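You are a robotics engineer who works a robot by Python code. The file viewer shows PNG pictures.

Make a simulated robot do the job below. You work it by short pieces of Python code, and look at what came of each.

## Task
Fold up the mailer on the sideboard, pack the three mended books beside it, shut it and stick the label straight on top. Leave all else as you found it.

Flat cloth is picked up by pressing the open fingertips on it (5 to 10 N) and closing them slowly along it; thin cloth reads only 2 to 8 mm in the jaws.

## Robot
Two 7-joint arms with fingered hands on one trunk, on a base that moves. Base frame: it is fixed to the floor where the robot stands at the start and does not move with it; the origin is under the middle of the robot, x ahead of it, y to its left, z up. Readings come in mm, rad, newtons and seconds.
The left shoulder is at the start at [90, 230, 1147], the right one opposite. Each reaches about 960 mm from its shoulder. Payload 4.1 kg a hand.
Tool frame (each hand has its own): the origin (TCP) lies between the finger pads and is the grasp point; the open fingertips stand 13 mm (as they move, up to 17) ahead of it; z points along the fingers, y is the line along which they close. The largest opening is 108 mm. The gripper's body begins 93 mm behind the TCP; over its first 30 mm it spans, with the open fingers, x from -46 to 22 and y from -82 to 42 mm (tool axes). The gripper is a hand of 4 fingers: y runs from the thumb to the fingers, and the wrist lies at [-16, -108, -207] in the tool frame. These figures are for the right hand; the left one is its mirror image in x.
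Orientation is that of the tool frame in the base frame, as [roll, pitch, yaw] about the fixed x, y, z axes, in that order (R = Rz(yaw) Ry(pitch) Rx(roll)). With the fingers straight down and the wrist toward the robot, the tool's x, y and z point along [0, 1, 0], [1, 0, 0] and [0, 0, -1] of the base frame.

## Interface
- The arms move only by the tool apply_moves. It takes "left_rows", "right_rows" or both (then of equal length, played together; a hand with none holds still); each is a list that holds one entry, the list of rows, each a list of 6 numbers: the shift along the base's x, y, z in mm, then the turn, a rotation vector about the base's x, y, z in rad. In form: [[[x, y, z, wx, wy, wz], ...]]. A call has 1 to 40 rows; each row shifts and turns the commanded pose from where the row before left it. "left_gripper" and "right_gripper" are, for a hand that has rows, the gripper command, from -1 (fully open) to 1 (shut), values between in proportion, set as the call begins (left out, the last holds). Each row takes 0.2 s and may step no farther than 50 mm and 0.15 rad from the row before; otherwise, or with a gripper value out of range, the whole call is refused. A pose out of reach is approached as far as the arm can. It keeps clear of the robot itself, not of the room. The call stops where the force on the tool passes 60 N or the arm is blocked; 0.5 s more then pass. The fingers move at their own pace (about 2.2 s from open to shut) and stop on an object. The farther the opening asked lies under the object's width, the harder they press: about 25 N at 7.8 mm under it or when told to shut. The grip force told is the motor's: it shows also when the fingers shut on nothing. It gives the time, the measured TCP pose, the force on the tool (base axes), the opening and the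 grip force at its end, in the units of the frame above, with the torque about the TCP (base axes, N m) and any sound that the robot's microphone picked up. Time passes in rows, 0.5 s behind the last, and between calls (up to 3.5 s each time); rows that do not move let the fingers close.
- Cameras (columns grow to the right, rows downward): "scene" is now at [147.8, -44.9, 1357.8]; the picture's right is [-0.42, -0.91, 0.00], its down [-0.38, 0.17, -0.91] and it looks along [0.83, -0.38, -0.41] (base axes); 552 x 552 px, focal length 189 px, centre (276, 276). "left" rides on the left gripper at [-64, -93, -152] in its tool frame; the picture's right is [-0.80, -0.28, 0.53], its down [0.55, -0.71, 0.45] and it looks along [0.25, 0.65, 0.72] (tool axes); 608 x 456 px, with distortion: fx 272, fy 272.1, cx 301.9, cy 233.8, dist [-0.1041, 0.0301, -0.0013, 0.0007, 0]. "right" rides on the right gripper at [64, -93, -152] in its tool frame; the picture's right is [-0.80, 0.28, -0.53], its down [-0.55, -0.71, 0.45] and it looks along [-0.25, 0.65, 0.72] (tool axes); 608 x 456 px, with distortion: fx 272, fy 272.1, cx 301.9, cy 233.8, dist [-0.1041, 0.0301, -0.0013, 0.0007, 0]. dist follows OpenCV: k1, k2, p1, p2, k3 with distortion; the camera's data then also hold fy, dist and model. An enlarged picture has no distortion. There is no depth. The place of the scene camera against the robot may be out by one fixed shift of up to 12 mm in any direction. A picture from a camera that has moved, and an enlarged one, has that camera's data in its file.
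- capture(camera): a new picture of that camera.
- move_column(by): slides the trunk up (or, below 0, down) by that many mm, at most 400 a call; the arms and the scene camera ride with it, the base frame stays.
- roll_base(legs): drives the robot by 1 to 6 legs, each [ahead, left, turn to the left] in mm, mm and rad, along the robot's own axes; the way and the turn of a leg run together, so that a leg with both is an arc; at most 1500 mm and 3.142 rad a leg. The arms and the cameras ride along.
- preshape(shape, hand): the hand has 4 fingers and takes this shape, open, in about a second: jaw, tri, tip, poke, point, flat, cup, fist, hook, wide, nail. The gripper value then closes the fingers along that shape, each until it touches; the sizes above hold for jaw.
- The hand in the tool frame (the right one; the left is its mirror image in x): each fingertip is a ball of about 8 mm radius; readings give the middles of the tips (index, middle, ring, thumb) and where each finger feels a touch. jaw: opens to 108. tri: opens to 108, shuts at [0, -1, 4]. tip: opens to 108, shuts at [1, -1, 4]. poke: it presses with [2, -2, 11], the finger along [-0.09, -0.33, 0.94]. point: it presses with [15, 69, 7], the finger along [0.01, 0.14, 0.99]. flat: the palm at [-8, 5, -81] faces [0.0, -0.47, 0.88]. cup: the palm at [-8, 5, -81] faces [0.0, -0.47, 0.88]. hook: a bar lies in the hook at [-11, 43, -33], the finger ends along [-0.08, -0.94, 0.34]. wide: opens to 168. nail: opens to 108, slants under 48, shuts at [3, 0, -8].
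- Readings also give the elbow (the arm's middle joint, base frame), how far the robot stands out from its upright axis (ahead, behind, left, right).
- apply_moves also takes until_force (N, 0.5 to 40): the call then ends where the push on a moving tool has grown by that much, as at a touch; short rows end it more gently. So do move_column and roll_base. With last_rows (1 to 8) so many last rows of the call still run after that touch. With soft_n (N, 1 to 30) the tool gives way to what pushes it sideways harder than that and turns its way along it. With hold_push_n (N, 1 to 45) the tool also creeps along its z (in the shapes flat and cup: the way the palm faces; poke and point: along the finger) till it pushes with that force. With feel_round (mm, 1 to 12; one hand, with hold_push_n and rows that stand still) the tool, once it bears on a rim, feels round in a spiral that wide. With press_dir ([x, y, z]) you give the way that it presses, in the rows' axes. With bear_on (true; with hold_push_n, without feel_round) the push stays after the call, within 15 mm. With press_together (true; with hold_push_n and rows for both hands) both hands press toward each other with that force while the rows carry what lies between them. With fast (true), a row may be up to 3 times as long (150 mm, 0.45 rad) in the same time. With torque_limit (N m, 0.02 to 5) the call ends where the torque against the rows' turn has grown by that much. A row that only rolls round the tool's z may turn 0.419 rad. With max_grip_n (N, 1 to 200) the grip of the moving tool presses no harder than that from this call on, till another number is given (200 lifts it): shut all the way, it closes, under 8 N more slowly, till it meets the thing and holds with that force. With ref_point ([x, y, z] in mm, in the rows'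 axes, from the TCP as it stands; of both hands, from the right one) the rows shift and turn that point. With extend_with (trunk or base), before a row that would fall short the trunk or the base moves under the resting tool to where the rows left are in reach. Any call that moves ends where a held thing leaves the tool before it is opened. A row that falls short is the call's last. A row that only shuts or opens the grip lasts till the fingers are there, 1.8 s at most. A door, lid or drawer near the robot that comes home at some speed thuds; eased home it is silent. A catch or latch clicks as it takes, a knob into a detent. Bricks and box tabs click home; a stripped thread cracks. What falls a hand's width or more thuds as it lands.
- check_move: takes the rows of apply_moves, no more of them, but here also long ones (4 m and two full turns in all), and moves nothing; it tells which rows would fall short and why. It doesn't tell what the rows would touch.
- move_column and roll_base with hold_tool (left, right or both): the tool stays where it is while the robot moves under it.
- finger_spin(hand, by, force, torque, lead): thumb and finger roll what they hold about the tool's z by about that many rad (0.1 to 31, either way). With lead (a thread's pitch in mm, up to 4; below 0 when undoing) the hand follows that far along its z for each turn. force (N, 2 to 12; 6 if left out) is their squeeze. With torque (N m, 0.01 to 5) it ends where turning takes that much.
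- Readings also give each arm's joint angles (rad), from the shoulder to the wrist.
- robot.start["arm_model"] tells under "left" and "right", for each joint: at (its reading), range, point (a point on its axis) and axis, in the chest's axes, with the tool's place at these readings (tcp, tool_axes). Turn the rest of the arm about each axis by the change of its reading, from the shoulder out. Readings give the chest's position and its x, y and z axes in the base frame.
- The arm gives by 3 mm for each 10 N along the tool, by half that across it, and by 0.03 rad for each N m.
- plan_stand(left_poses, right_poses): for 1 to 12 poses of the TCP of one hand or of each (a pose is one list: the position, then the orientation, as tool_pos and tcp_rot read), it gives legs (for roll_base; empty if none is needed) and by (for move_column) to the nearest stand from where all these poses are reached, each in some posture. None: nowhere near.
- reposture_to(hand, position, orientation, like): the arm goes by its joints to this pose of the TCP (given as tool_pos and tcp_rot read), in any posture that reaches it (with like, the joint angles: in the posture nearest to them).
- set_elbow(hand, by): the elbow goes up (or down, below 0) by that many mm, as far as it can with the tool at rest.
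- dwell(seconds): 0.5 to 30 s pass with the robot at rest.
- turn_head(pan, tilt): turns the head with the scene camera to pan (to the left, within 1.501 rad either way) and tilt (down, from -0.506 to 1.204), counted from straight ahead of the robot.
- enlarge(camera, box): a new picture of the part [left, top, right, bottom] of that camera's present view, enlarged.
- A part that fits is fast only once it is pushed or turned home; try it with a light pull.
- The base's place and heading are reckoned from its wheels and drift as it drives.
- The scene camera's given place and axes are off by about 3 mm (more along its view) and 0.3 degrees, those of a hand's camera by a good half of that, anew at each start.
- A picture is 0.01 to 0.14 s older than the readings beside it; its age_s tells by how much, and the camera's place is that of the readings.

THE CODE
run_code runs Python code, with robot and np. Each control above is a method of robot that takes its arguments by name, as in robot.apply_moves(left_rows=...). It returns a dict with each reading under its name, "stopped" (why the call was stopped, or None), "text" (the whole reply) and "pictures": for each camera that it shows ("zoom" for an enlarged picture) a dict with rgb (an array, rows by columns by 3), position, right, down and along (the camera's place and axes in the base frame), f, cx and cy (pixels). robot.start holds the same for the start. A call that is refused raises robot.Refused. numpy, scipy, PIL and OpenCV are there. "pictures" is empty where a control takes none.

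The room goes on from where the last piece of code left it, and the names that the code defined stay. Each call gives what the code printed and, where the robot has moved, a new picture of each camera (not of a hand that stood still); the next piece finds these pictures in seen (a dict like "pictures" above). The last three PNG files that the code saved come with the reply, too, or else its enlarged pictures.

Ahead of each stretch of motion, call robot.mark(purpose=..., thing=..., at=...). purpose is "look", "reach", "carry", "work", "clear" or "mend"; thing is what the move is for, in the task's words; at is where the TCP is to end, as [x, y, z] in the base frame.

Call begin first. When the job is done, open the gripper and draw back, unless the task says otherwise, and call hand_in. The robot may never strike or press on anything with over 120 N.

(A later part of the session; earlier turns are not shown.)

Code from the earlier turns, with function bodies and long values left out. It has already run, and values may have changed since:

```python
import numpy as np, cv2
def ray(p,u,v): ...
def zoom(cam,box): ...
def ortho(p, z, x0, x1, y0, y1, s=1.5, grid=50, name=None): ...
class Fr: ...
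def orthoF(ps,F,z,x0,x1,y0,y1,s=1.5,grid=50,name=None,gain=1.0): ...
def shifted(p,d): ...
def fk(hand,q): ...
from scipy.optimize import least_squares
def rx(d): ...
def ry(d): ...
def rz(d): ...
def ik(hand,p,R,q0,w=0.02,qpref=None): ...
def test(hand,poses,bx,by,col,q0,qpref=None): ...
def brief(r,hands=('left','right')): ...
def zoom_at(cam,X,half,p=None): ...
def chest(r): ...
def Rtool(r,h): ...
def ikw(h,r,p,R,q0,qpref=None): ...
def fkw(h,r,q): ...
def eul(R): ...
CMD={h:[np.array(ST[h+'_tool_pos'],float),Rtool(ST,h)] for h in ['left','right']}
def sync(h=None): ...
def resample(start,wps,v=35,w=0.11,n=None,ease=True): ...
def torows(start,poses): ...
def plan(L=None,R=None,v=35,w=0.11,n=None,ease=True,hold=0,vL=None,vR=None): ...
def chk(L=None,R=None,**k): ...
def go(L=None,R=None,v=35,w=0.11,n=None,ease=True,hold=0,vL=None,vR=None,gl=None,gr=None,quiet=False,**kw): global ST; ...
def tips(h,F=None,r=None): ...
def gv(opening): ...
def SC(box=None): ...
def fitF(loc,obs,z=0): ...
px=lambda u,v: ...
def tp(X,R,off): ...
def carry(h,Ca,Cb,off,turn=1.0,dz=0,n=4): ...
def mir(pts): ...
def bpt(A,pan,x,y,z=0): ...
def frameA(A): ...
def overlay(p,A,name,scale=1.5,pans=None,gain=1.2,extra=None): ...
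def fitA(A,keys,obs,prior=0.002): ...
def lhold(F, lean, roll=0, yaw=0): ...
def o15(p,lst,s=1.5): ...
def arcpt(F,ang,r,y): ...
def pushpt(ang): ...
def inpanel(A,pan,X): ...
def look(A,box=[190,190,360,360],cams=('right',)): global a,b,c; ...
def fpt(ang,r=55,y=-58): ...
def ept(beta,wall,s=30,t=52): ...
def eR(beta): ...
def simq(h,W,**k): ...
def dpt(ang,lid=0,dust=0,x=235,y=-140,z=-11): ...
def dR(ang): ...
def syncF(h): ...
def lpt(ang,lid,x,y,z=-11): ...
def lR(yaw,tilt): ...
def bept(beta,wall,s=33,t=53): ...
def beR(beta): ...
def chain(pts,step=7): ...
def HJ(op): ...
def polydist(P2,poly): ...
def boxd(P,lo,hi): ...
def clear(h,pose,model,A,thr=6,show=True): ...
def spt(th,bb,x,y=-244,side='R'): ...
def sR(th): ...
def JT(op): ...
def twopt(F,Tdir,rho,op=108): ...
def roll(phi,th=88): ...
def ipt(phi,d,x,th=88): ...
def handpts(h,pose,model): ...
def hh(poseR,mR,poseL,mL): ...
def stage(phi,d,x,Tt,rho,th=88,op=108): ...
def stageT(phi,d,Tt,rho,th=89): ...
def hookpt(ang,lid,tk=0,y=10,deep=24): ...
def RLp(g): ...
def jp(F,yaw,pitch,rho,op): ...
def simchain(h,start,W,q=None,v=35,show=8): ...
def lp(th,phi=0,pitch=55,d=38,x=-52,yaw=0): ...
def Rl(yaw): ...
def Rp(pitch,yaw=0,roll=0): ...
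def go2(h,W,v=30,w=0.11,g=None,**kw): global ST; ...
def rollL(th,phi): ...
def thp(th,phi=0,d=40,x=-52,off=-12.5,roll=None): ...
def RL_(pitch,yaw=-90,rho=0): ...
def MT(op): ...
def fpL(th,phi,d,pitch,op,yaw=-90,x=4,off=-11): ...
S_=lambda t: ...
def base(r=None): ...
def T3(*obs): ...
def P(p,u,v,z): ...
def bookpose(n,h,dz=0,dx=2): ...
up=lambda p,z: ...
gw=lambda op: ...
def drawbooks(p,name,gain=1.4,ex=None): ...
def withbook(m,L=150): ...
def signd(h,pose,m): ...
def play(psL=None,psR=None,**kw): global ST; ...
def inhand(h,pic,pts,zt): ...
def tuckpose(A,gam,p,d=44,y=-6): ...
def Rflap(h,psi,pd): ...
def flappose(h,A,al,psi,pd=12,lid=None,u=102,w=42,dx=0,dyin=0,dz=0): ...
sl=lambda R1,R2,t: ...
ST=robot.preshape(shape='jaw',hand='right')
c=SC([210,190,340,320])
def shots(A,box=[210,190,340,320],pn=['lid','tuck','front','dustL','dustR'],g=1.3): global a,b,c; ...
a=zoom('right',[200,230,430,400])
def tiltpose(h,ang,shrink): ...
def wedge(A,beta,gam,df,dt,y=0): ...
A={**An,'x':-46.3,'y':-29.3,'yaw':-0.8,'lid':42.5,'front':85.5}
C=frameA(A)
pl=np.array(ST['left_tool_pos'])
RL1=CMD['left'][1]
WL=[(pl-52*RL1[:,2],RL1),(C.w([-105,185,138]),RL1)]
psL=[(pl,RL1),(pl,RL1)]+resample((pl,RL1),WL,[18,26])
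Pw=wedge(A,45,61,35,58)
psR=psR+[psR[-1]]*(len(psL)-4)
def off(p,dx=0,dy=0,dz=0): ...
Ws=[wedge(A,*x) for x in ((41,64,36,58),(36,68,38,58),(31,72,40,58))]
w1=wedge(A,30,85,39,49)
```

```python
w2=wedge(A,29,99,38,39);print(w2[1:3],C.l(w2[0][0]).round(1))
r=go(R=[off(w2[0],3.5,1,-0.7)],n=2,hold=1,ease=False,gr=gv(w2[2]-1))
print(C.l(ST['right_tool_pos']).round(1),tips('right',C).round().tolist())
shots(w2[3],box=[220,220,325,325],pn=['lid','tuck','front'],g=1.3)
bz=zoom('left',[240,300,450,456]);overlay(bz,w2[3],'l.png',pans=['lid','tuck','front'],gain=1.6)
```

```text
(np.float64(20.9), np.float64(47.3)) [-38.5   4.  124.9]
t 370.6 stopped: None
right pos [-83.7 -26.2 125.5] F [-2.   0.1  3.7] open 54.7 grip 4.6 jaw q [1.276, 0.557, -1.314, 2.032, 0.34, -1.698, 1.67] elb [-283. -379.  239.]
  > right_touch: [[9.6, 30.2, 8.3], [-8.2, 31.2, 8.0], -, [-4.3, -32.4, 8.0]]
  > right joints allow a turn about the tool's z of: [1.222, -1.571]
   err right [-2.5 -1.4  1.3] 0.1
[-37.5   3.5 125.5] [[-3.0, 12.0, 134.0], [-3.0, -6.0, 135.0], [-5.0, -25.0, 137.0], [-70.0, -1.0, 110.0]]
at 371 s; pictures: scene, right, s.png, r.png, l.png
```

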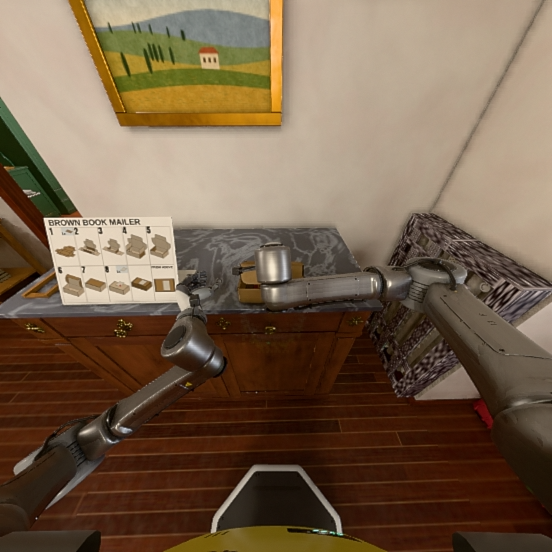

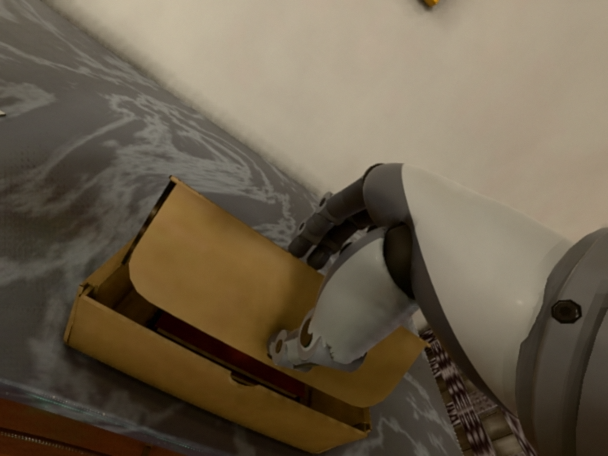

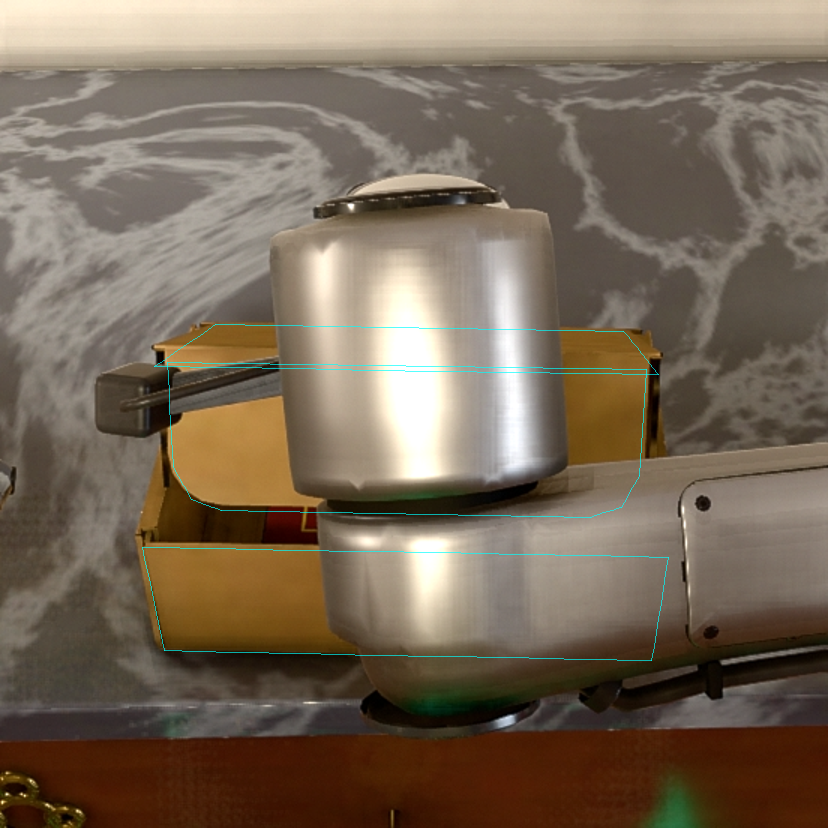

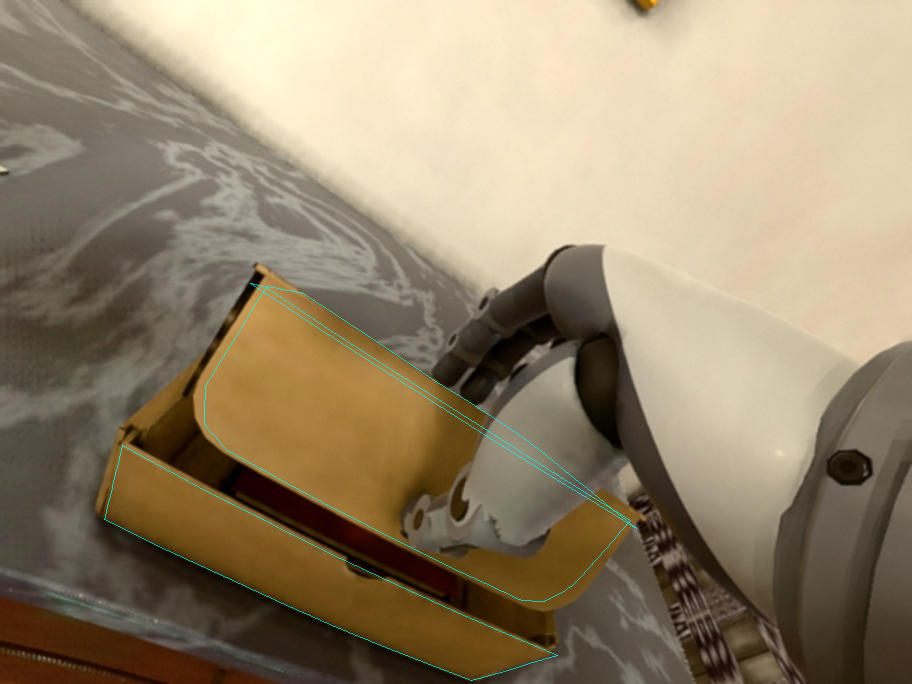

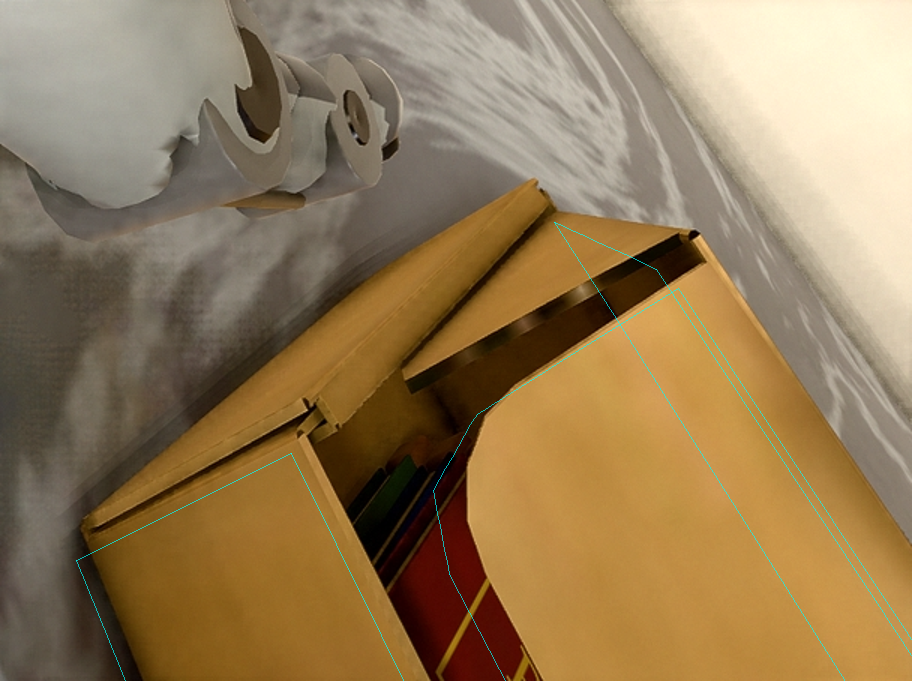

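```python
az=zoom('right',[50,160,400,422]);overlay(az,A,'r.png',pans=[],gain=1.6)
obs=o15(bz,[(299,436,'front',(-150,113,-3)),(304,398,'outL',(-77,190,-3)),(535,180,'outL',(77,190,-3)),(693,230,'lid',(298,105,-3)),(84,520,'outL',(-77,117,-3)),(402,371,'dustL',(269,168,-3)),(468,522,'tuck',(365,80,-3))])
obs+=o15(c,[(152,346,'lid',(298,105,-3)),(662,353,'lid',(298,-105,-3)),(146,543,'front',(-150,113,-3)),(218,505,'tuck',(365,80,-1.5))])
obs+=o15(a,[(258,263,'lid',(298,105,-3)),(124,441,'front',(-150,113,-3)),(555,650,'front',(-150,-113,-3)),(545,610,'tuck',(365,-80,-3))])
A3=fitA({**w2[3],'x':A['x']+4,'dustL':88},['x','y','yaw','lid','tuck','front','back','dustL'],obs)
print('beta',180-A3['back']-A3['lid'])
C3=frameA(A3)
for pt in (('tuck',365,0,-3),('tuck',365,0,0),('front',-150,0,0),('lid',151,0,-1.5),('lid',298,0,-1.5)): print(pt,C3.l(bpt(A3,*pt)).round(1))
overlay(bz,A3,'l.png',pans=['lid','tuck','front','dustL'],gain=1.6);overlay(az,A3,'r.png',pans=['lid','tuck','front'],gain=1.6)
```

```text
{'x': -39.6, 'y': -30.0, 'yaw': -1.2, 'lid': 53.9, 'tuck': 97.2, 'front': 84.8, 'back': 93.5, 'dustL': 86.0} res [0.8 1.  0.7 2.  1.  0.8 7.8 1.4 1.3 1.9 1.8 2.4 1.1 0.4 4.4]
beta 32.6
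('tuck', 365, 0, -3) [-81.5  -0.   91.7]
('tuck', 365, 0, 0) [-78.7   0.   90.4]
('front', -150, 0, 0) [-82.1   0.   71.3]
('lid', 151, 0, -1.5) [72.5  0.  72.4]
('lid', 298, 0, -1.5) [-51.4  -0.  151.6]
at 371 s; pictures: l.png, r.png
```

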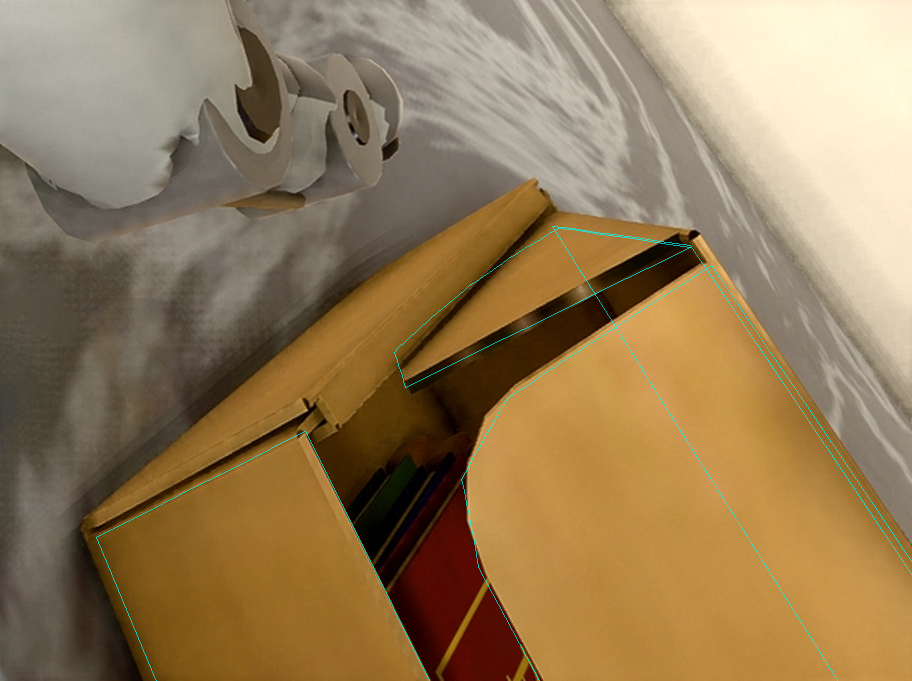

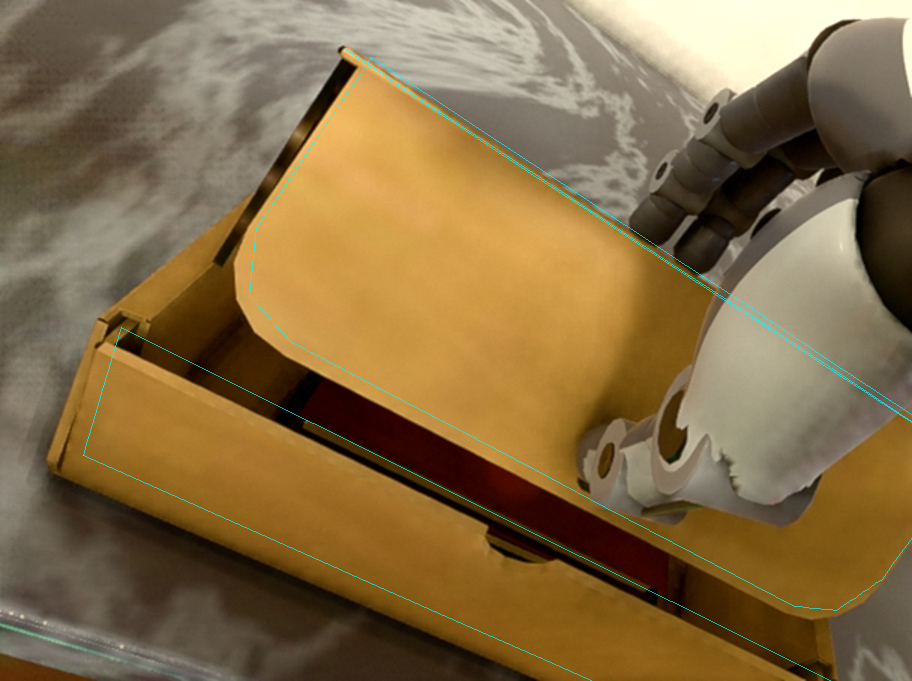

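```python
r=go(R=[off(CMD['right'],0,0,-1.5)],n=2,hold=2,ease=False,gr=gv(42.5),max_grip_n=20)
print(C.l(ST['right_tool_pos']).round(1),tips('right',C).round(1).tolist())
shots(A3,box=[220,220,325,325],pn=['lid','tuck','front'],g=1.3)
bz=zoom('left',[240,300,450,456]);overlay(bz,A3,'l.png',pans=['lid','tuck','front'],gain=1.6)
```

```text
t 371.9 stopped: None
right pos [-84.1 -25.9 124.6] F [-2.8 -0.1  3. ] open 54.4 grip 5.4 jaw q [1.274, 0.557, -1.316, 2.028, 0.339, -1.695, 1.67] elb [-279. -379.  239.]
  > right_touch: [[9.2, 29.4, 7.7], [-9.2, 30.4, 8.3], [-27.4, 26.9, 4.8], [-4.1, -32.0, 7.4]]
  > right joints allow a turn about the tool's z of: [1.222, -1.571]
   err right [-2.9 -1.1  1.9] 0.1
[-37.9   3.9 124.6] [[-3.9, 12.6, 132.4], [-4.2, -5.2, 132.5], [-7.3, -24.5, 135.0], [-70.0, -0.3, 108.9]]
at 372 s; pictures: scene, s.png, r.png, l.png
```

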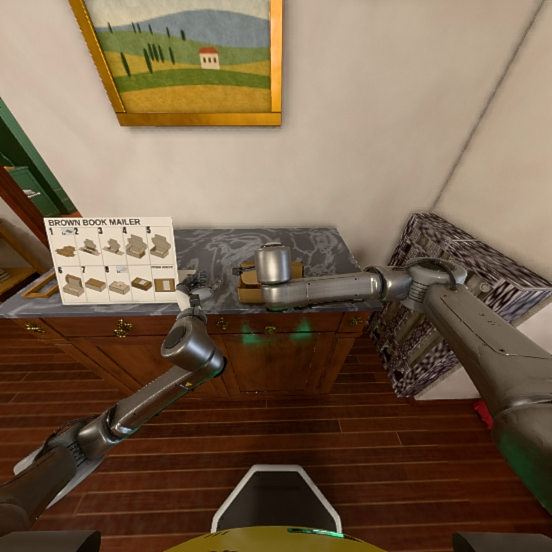

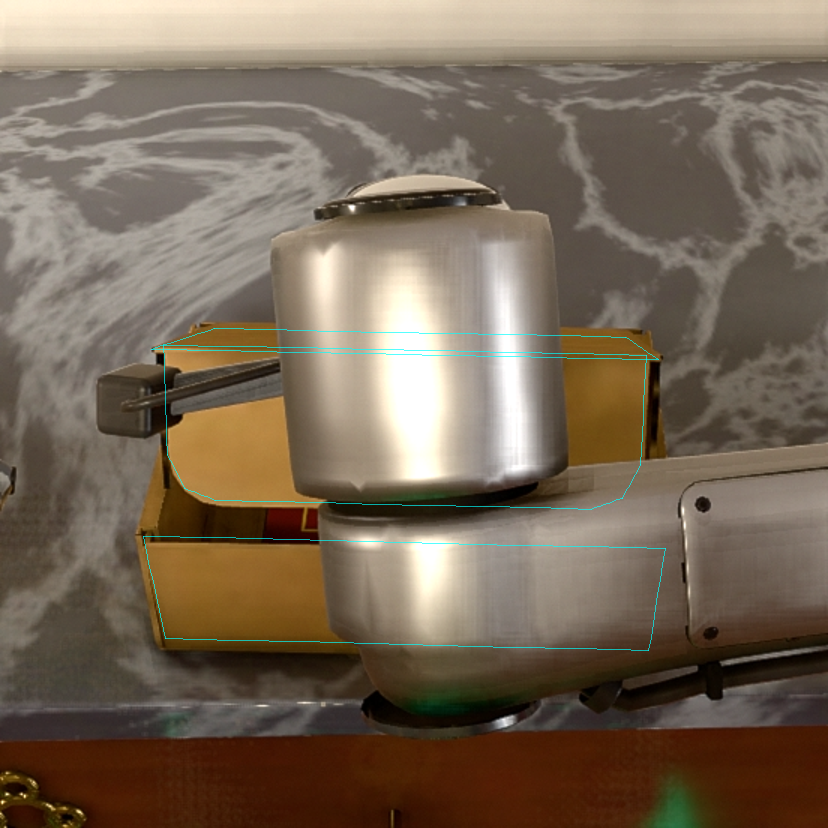

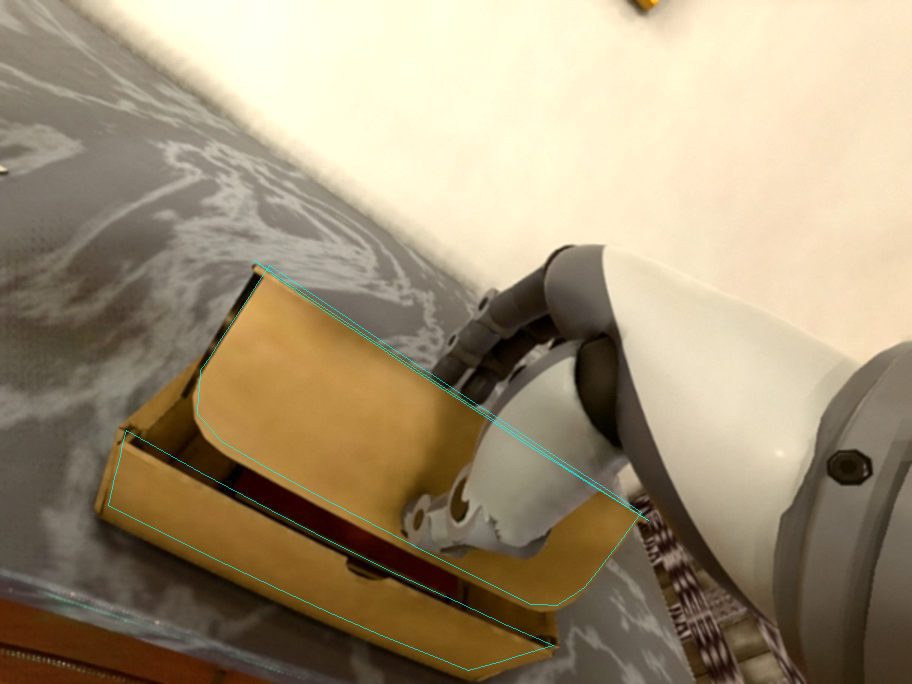

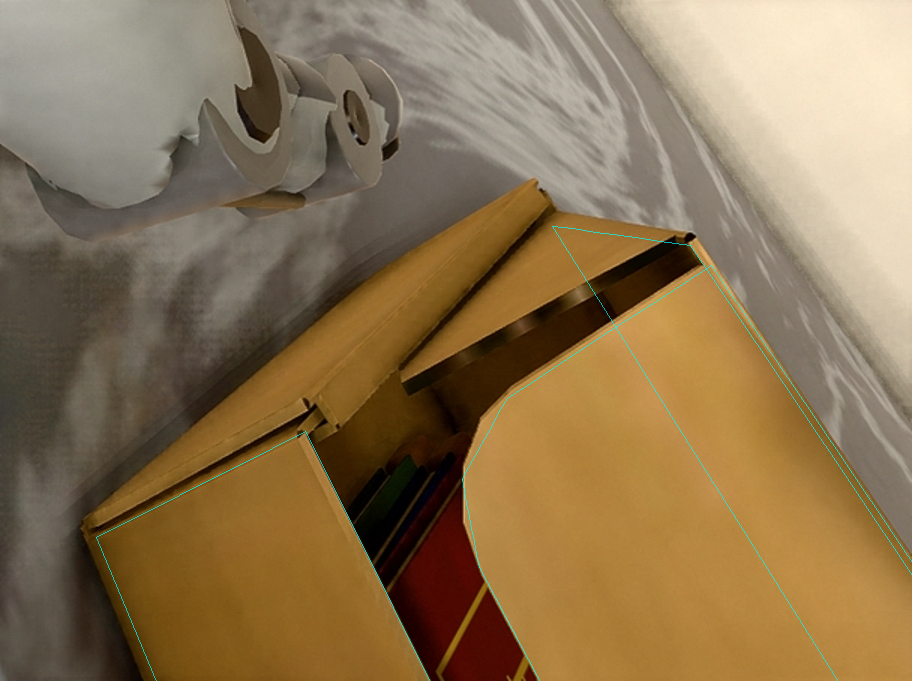

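```python
az1=zoom('right',[50,160,250,310]);overlay(az1,A,'l.png',pans=[],gain=1.7)
az2=zoom('right',[270,310,465,456]);overlay(az2,A,'r.png',pans=[],gain=1.7)
cz=SC([232,255,282,305]);overlay(cz,A,'s.png',pans=[],gain=1.5)
print(C.l(az1['position']),C.l(cz['position']),C.l(bz['position']))
```

```text
[-177.8   66.9  233.4] [-538.4  -27.6  520.9] [-268.4  148.5  229.8]
at 372 s; pictures: l.png, r.png, s.png
```

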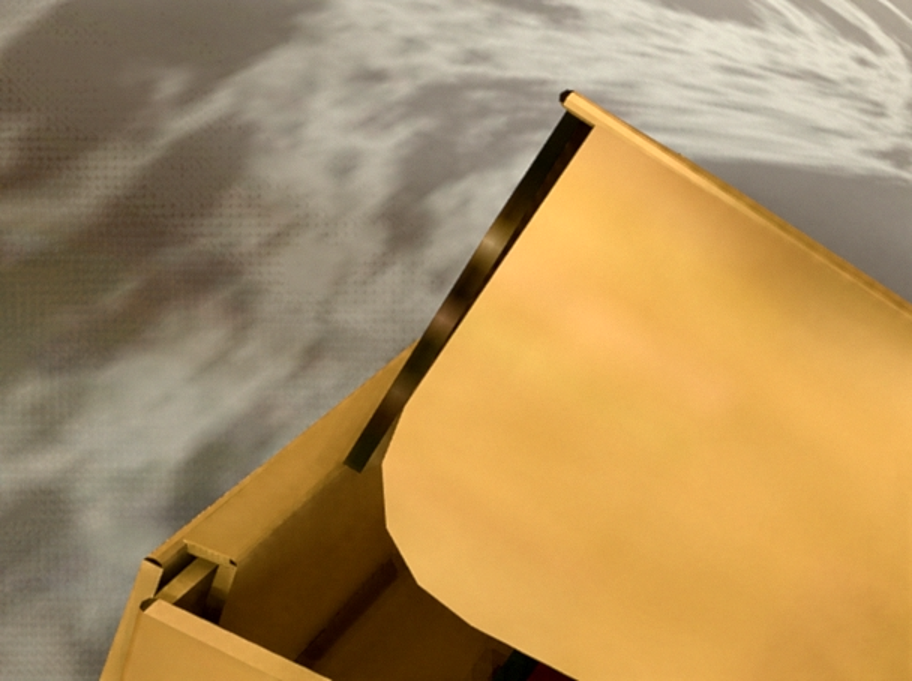

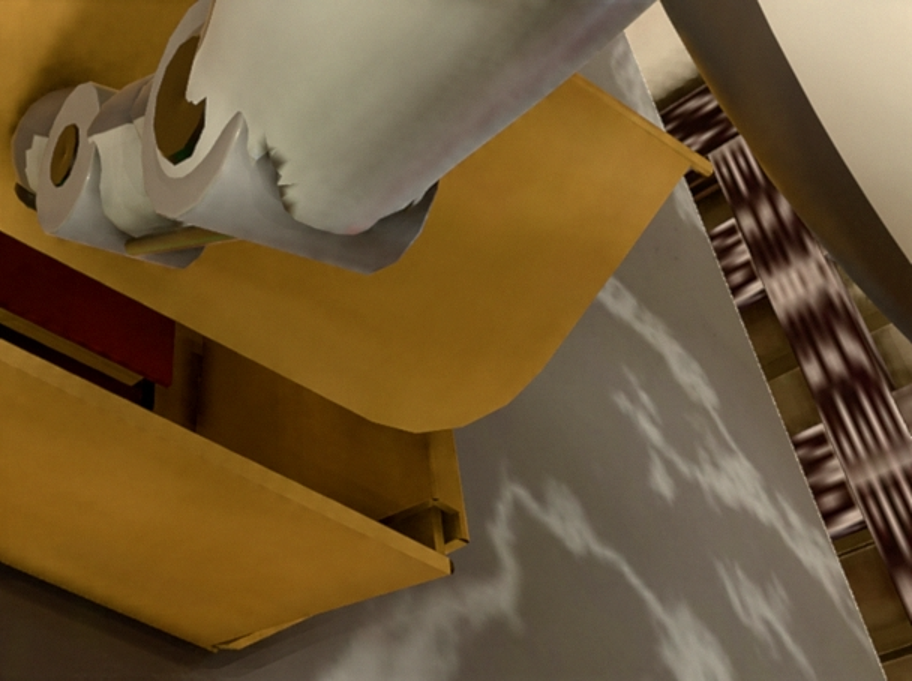

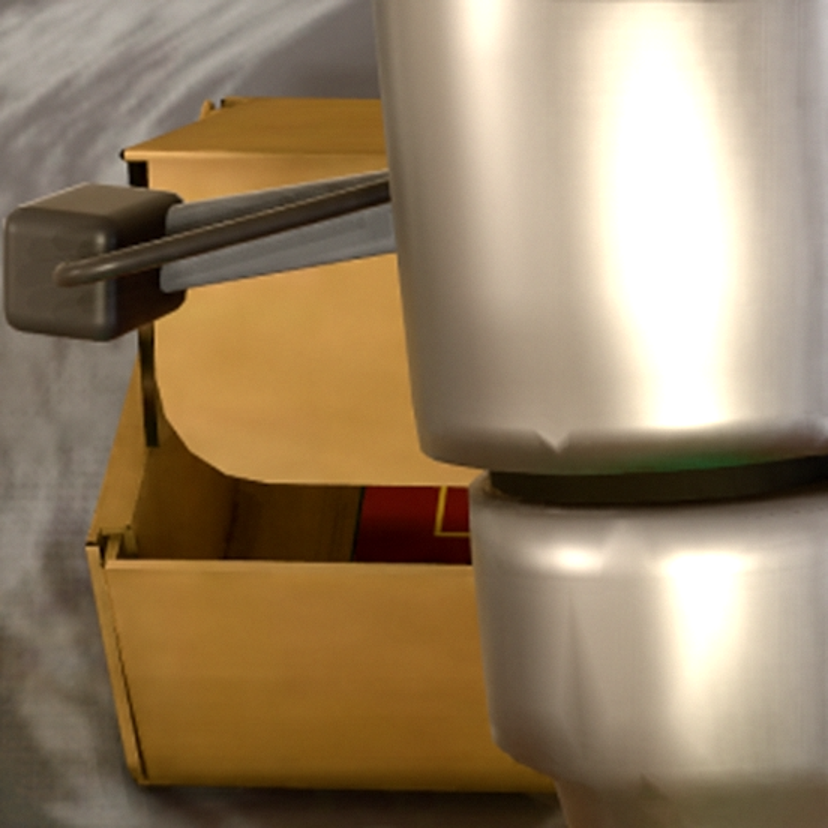

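```python
pairs={'wall_out':((144,612),(452,574)),'wall_in':((157,600),(451,561)),'tip':((470,625),(368,420)),'v1':((418,584),(418,433)),'v2':((386,526),(466,427)),'v3':((383,463),(507,404)),'v4':((406,405),(541,370)),'root':((594,127),(692,166)),'lid':((566,100),(712,172))}
def pairfit(pairs,p1,p2,wref=('wall_out',113)):
    ks=list(pairs)
    def f(x):
        y0,yaw=x[:2];res=[]
        for i,k in enumerate(ks):
            X,Z,w=x[2+3*i:5+3*i]
            for s,p,(u,v) in ((1,p1,pairs[k][0]),(-1,p2,pairs[k][1])):
                o,d=ray(p,u/1.5,v/1.5);d=d/np.linalg.norm(d);Q=C.w(rz(yaw)@[X,s*w,Z]+[0,y0,0])-o;res+=list(Q-d*(Q@d))
            if k==wref[0]: res.append(w-wref[1])
        return res
    s=least_squares(f,[0,0]+[-70,100,100]*len(ks));print('y0,yaw',s.x[:2].round(2),'rms',np.sqrt((s.fun**2).mean()).round(2))
    out={k:s.x[2+3*i:5+3*i] for i,k in enumerate(ks)}
    for k in out: print(k,out[k].round(1))
    return out
o_=pairfit(pairs,az1,az2)
d=o_['tip'][:2]-o_['root'][:2];print(np.degrees(np.arctan2(-d[1],-d[0])),np.linalg.norm(d))
```

```text
y0,yaw [-0.7 -0.1] rms 0.07
wall_out [-80.   68.9 113. ]
wall_in [-78.  69. 113.]
tip [-72.2  85.3  78.9]
v1 [-72.7  88.8  87.1]
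v2 [-70.7  93.4  94.4]
v3 [-67.3  99.4  99.1]
v4 [-63.7 106.8 100.7]
root [-45.3 147.2 100.7]
lid [-44.6 147.9 105.3]
66.48401810464448 67.45494561378722
at 372 s; pictures: none, as the robot has not moved
```

```python
Hc=np.array([86.0,0,71.5]);pc=C.l(CMD['right'][0]);Rc=CMD['right'][1].copy()
def swing(ang,pit): return (C.w(Hc+ry(-ang)@(pc-Hc)),C.R@ry(-pit)@C.R.T@Rc)
r=go(R=[swing(t,t*0.92) for t in (4,8,11.5)],v=5,w=0.04)
print(C.l(ST['right_tool_pos']).round(1),tips('right',C).round(1).tolist())
A4={**A,'x':A['x']+3,'lid':180-A['back']-20,'tuck':97}
shots(A4,box=[220,220,325,325],pn=[],g=1.5)
bz=zoom('left',[240,300,450,456]);overlay(bz,A4,'l.png',pans=[],gain=1.6)
```

```text
t 373.8 stopped: None
right pos [-91.7 -25.4  99.5] F [-1.6 -0.5  3.6] open 51.8 grip 5.0 jaw q [1.22, 0.539, -1.461, 2.033, 0.049, -1.716, 1.761] elb [-283. -379.  214.]
  > right_touch: [[9.0, 27.9, 7.8], [-6.1, 29.7, 11.0], [-26.8, 24.9, 6.2], [-2.2, -30.4, 7.0]]
  > right joints allow a turn about the tool's z of: [0.524, -2.094]
   err right [-2.7 -0.7  1.9] 0.3
[-45.5   4.3  99.5] [[-15.1, 13.8, 112.5], [-15.5, -4.4, 113.4], [-19.6, -23.0, 114.4], [-73.9, 0.8, 78.3]]
at 374 s; pictures: scene, right, s.png, r.png, l.png
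```

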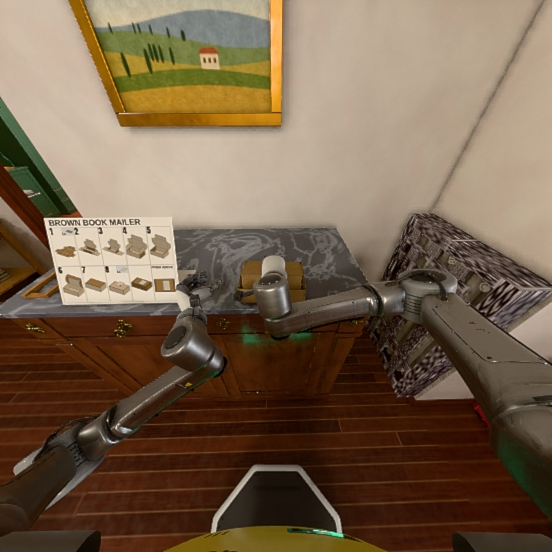

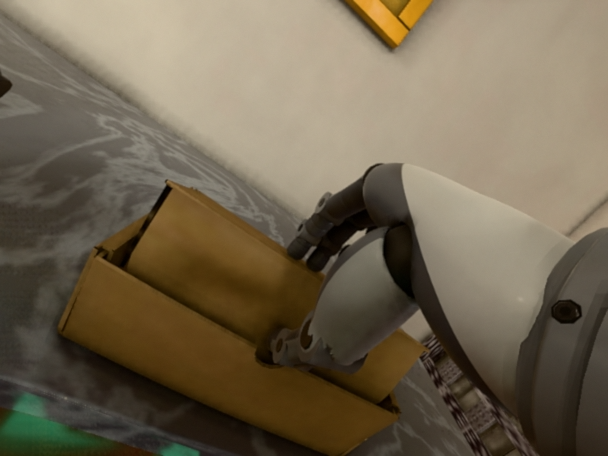

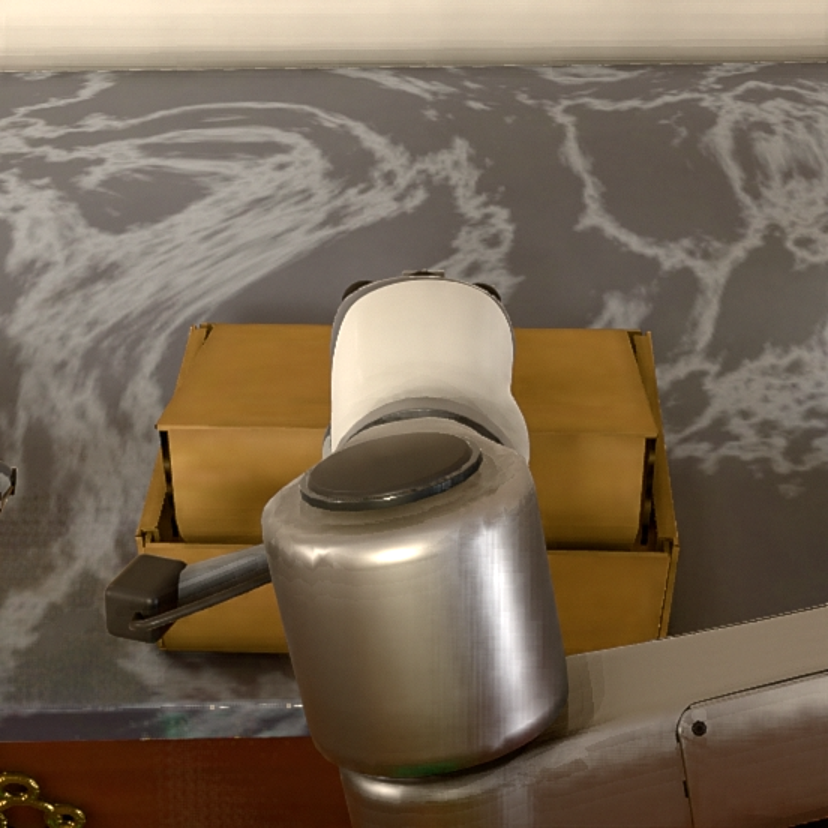

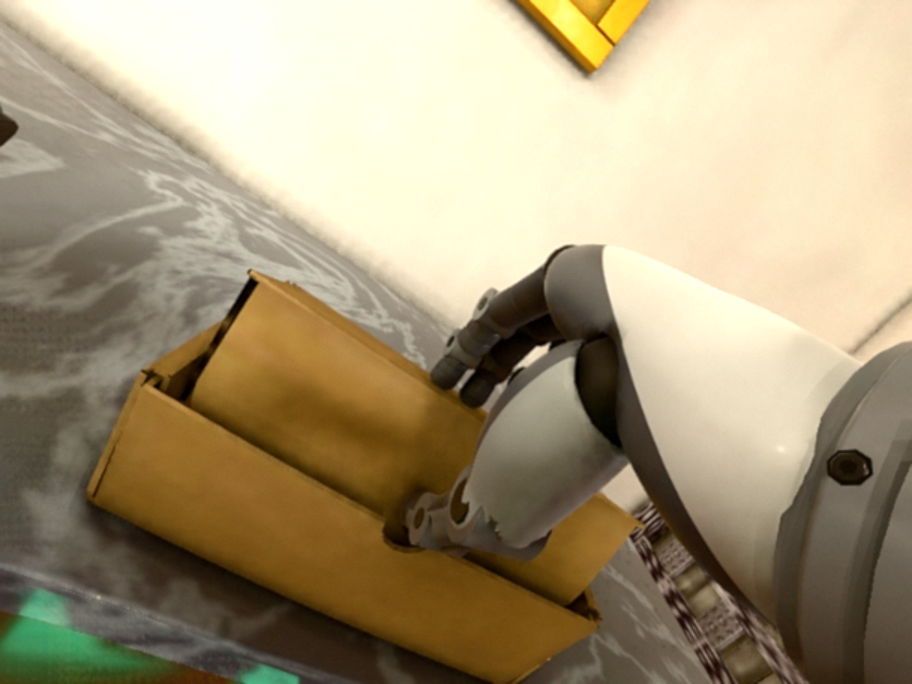

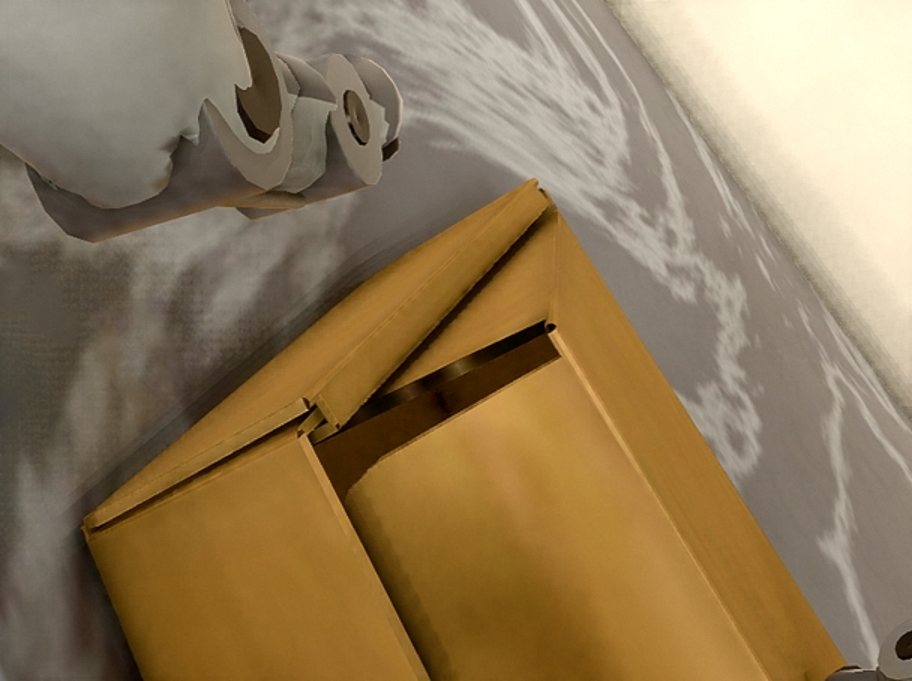

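```python
def fingpose(ang,pit,op=58,r=109,y=4):
    F=Hc+[-r*np.cos(np.radians(ang)),y,r*np.sin(np.radians(ang))]
    return tp(C.w(F+[2.5,0,-1.5]),Rp(pit),[0,op/2+8.3,4])
W=[fingpose(20.5,24),fingpose(17,13),fingpose(13,6),fingpose(8.5,2)]
print([C.l(p[0]).round() for p in W],C.l(CMD['right'][0]).round())
r=go(R=W,v=7,w=0.07,ease=False,gr=gv(58))
print(C.l(ST['right_tool_pos']).round(1),tips('right',C).round(1).tolist())
shots(A4,box=[220,220,325,325],pn=[],g=1.5)
bz=zoom('left',[240,300,450,456]);overlay(bz,A4,'l.png',pans=[],gain=1.6)
```

```text
[array([-49.,   4.,  97.]), array([-53.,   4.,  97.]), array([-55.,   4.,  95.]), array([-57.,   4.,  89.])] [-43.   5.  98.]
t 376.0 stopped: None
right pos [-103.7  -27.6   88.1] F [ 1.  -0.3  1.6] open 56.9 grip 0.2 jaw q [1.265, 0.545, -1.208, 1.976, 0.689, -1.688, 1.593] elb [-281. -374.  233.]
  > right_touch: [[14.5, 38.0, 13.0], [-14.2, 33.4, 12.1], -, -]
  > right joints allow a turn about the tool's z of: [1.571, -4.189]
   err right [-0.7 -2.1 -0.7] 0.3
[-57.4   1.9  88.1] [[-21.5, 11.1, 84.8], [-23.4, -7.0, 86.6], [-24.4, -25.7, 88.7], [-95.7, -1.5, 84.7]]
at 376 s; pictures: scene, right, s.png, r.png, l.png
```

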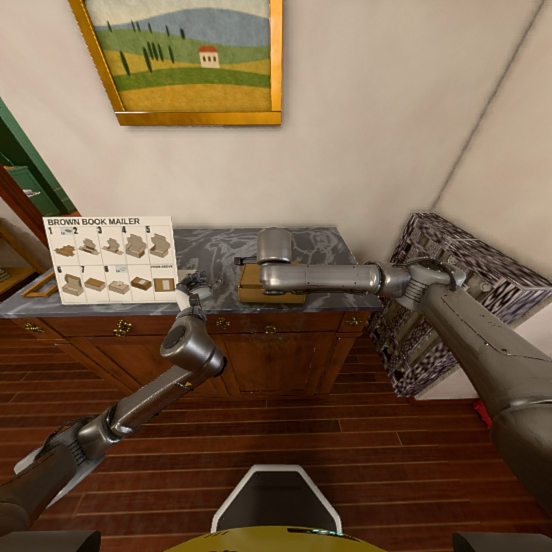

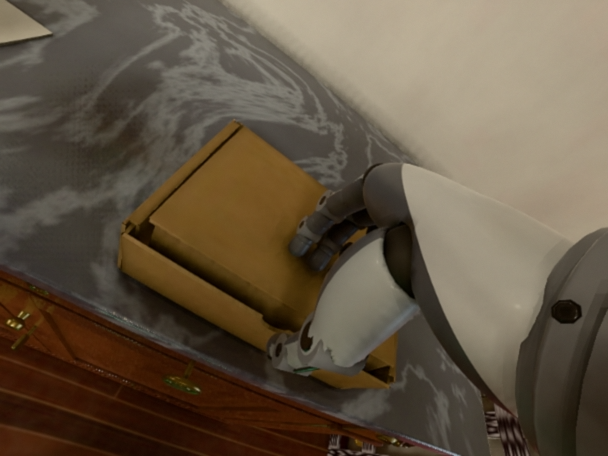

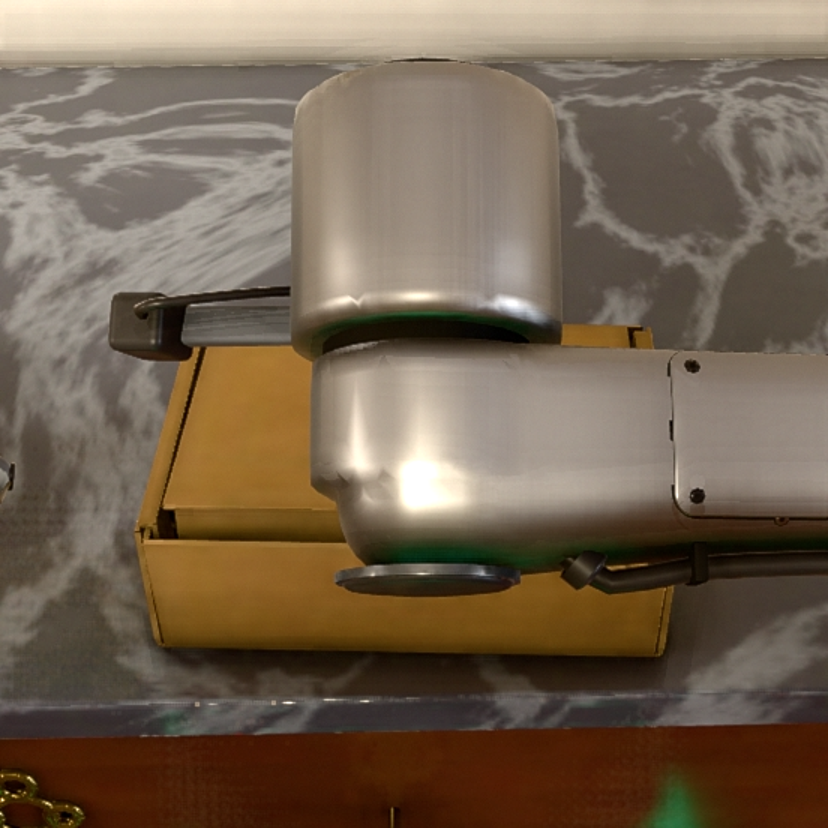

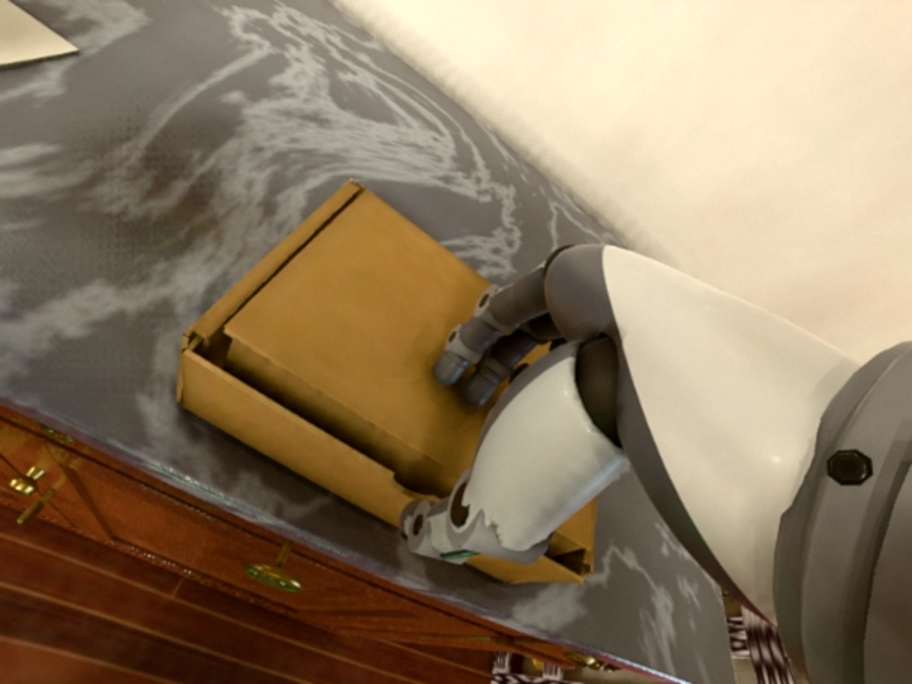

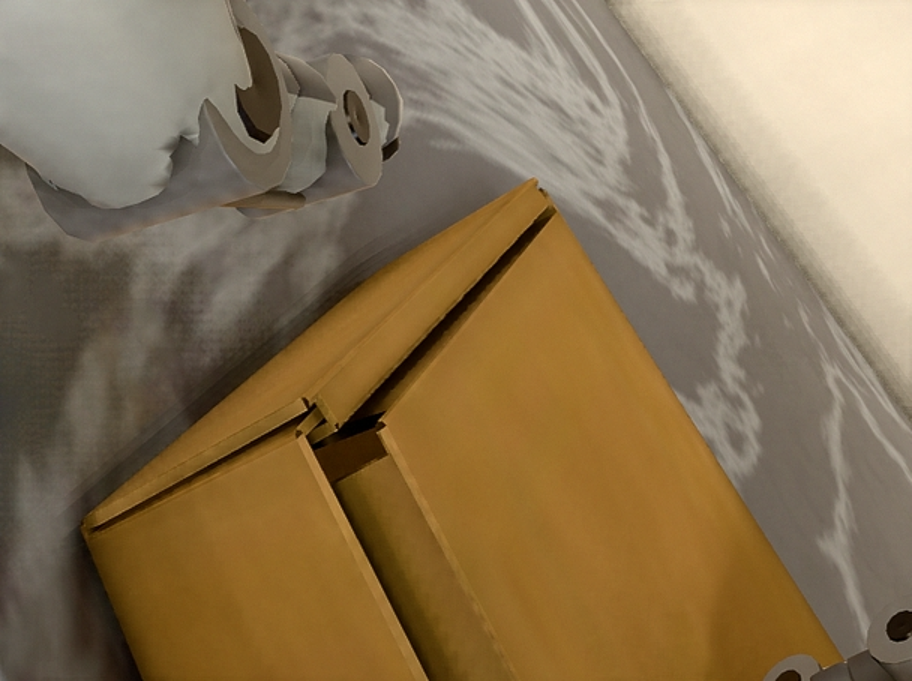

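```python
r=go(R=[off(CMD['right'],-0.3,0,-16)],v=1.6,ease=False,until_force=7)
print(C.l(ST['right_tool_pos']).round(1),tips('right',C).round(1).tolist())
shots(A4,box=[220,220,325,325],pn=[],g=1.5)
bz=zoom('left',[240,300,450,456]);overlay(bz,A4,'l.png',pans=[],gain=1.6)
```

```text
t 378.5 stopped: stopped in row 10 (right hand): the force on the tool changed by as much as was asked; the commanded pose now lies on the row's line, as far along as the tool got
right pos [-104.4  -27.4   79.1] F [-0.4 -2.   3.1] open 57.4 grip 0.0 jaw q [1.25, 0.539, -1.218, 1.972, 0.665, -1.679, 1.595] elb [-282. -373.  226.]
  > right_touch: [[14.0, 36.6, 14.0], [-11.4, 36.1, 12.6], -, -]
  > right joints allow a turn about the tool's z of: [1.396, -4.189]
  > stopped in row 10 (right hand): the force on the tool changed by as much as was asked; the commanded pose now lies on the row's line, as far along as the tool got
   err right [-1.2 -1.9  6.3] 0.3
[-58.1   2.1  79.1] [[-22.7, 11.5, 76.7], [-21.3, -7.1, 76.2], [-25.2, -25.5, 79.8], [-96.4, -1.2, 75.6]]
at 379 s; pictures: scene, right, s.png, r.png, l.png
```

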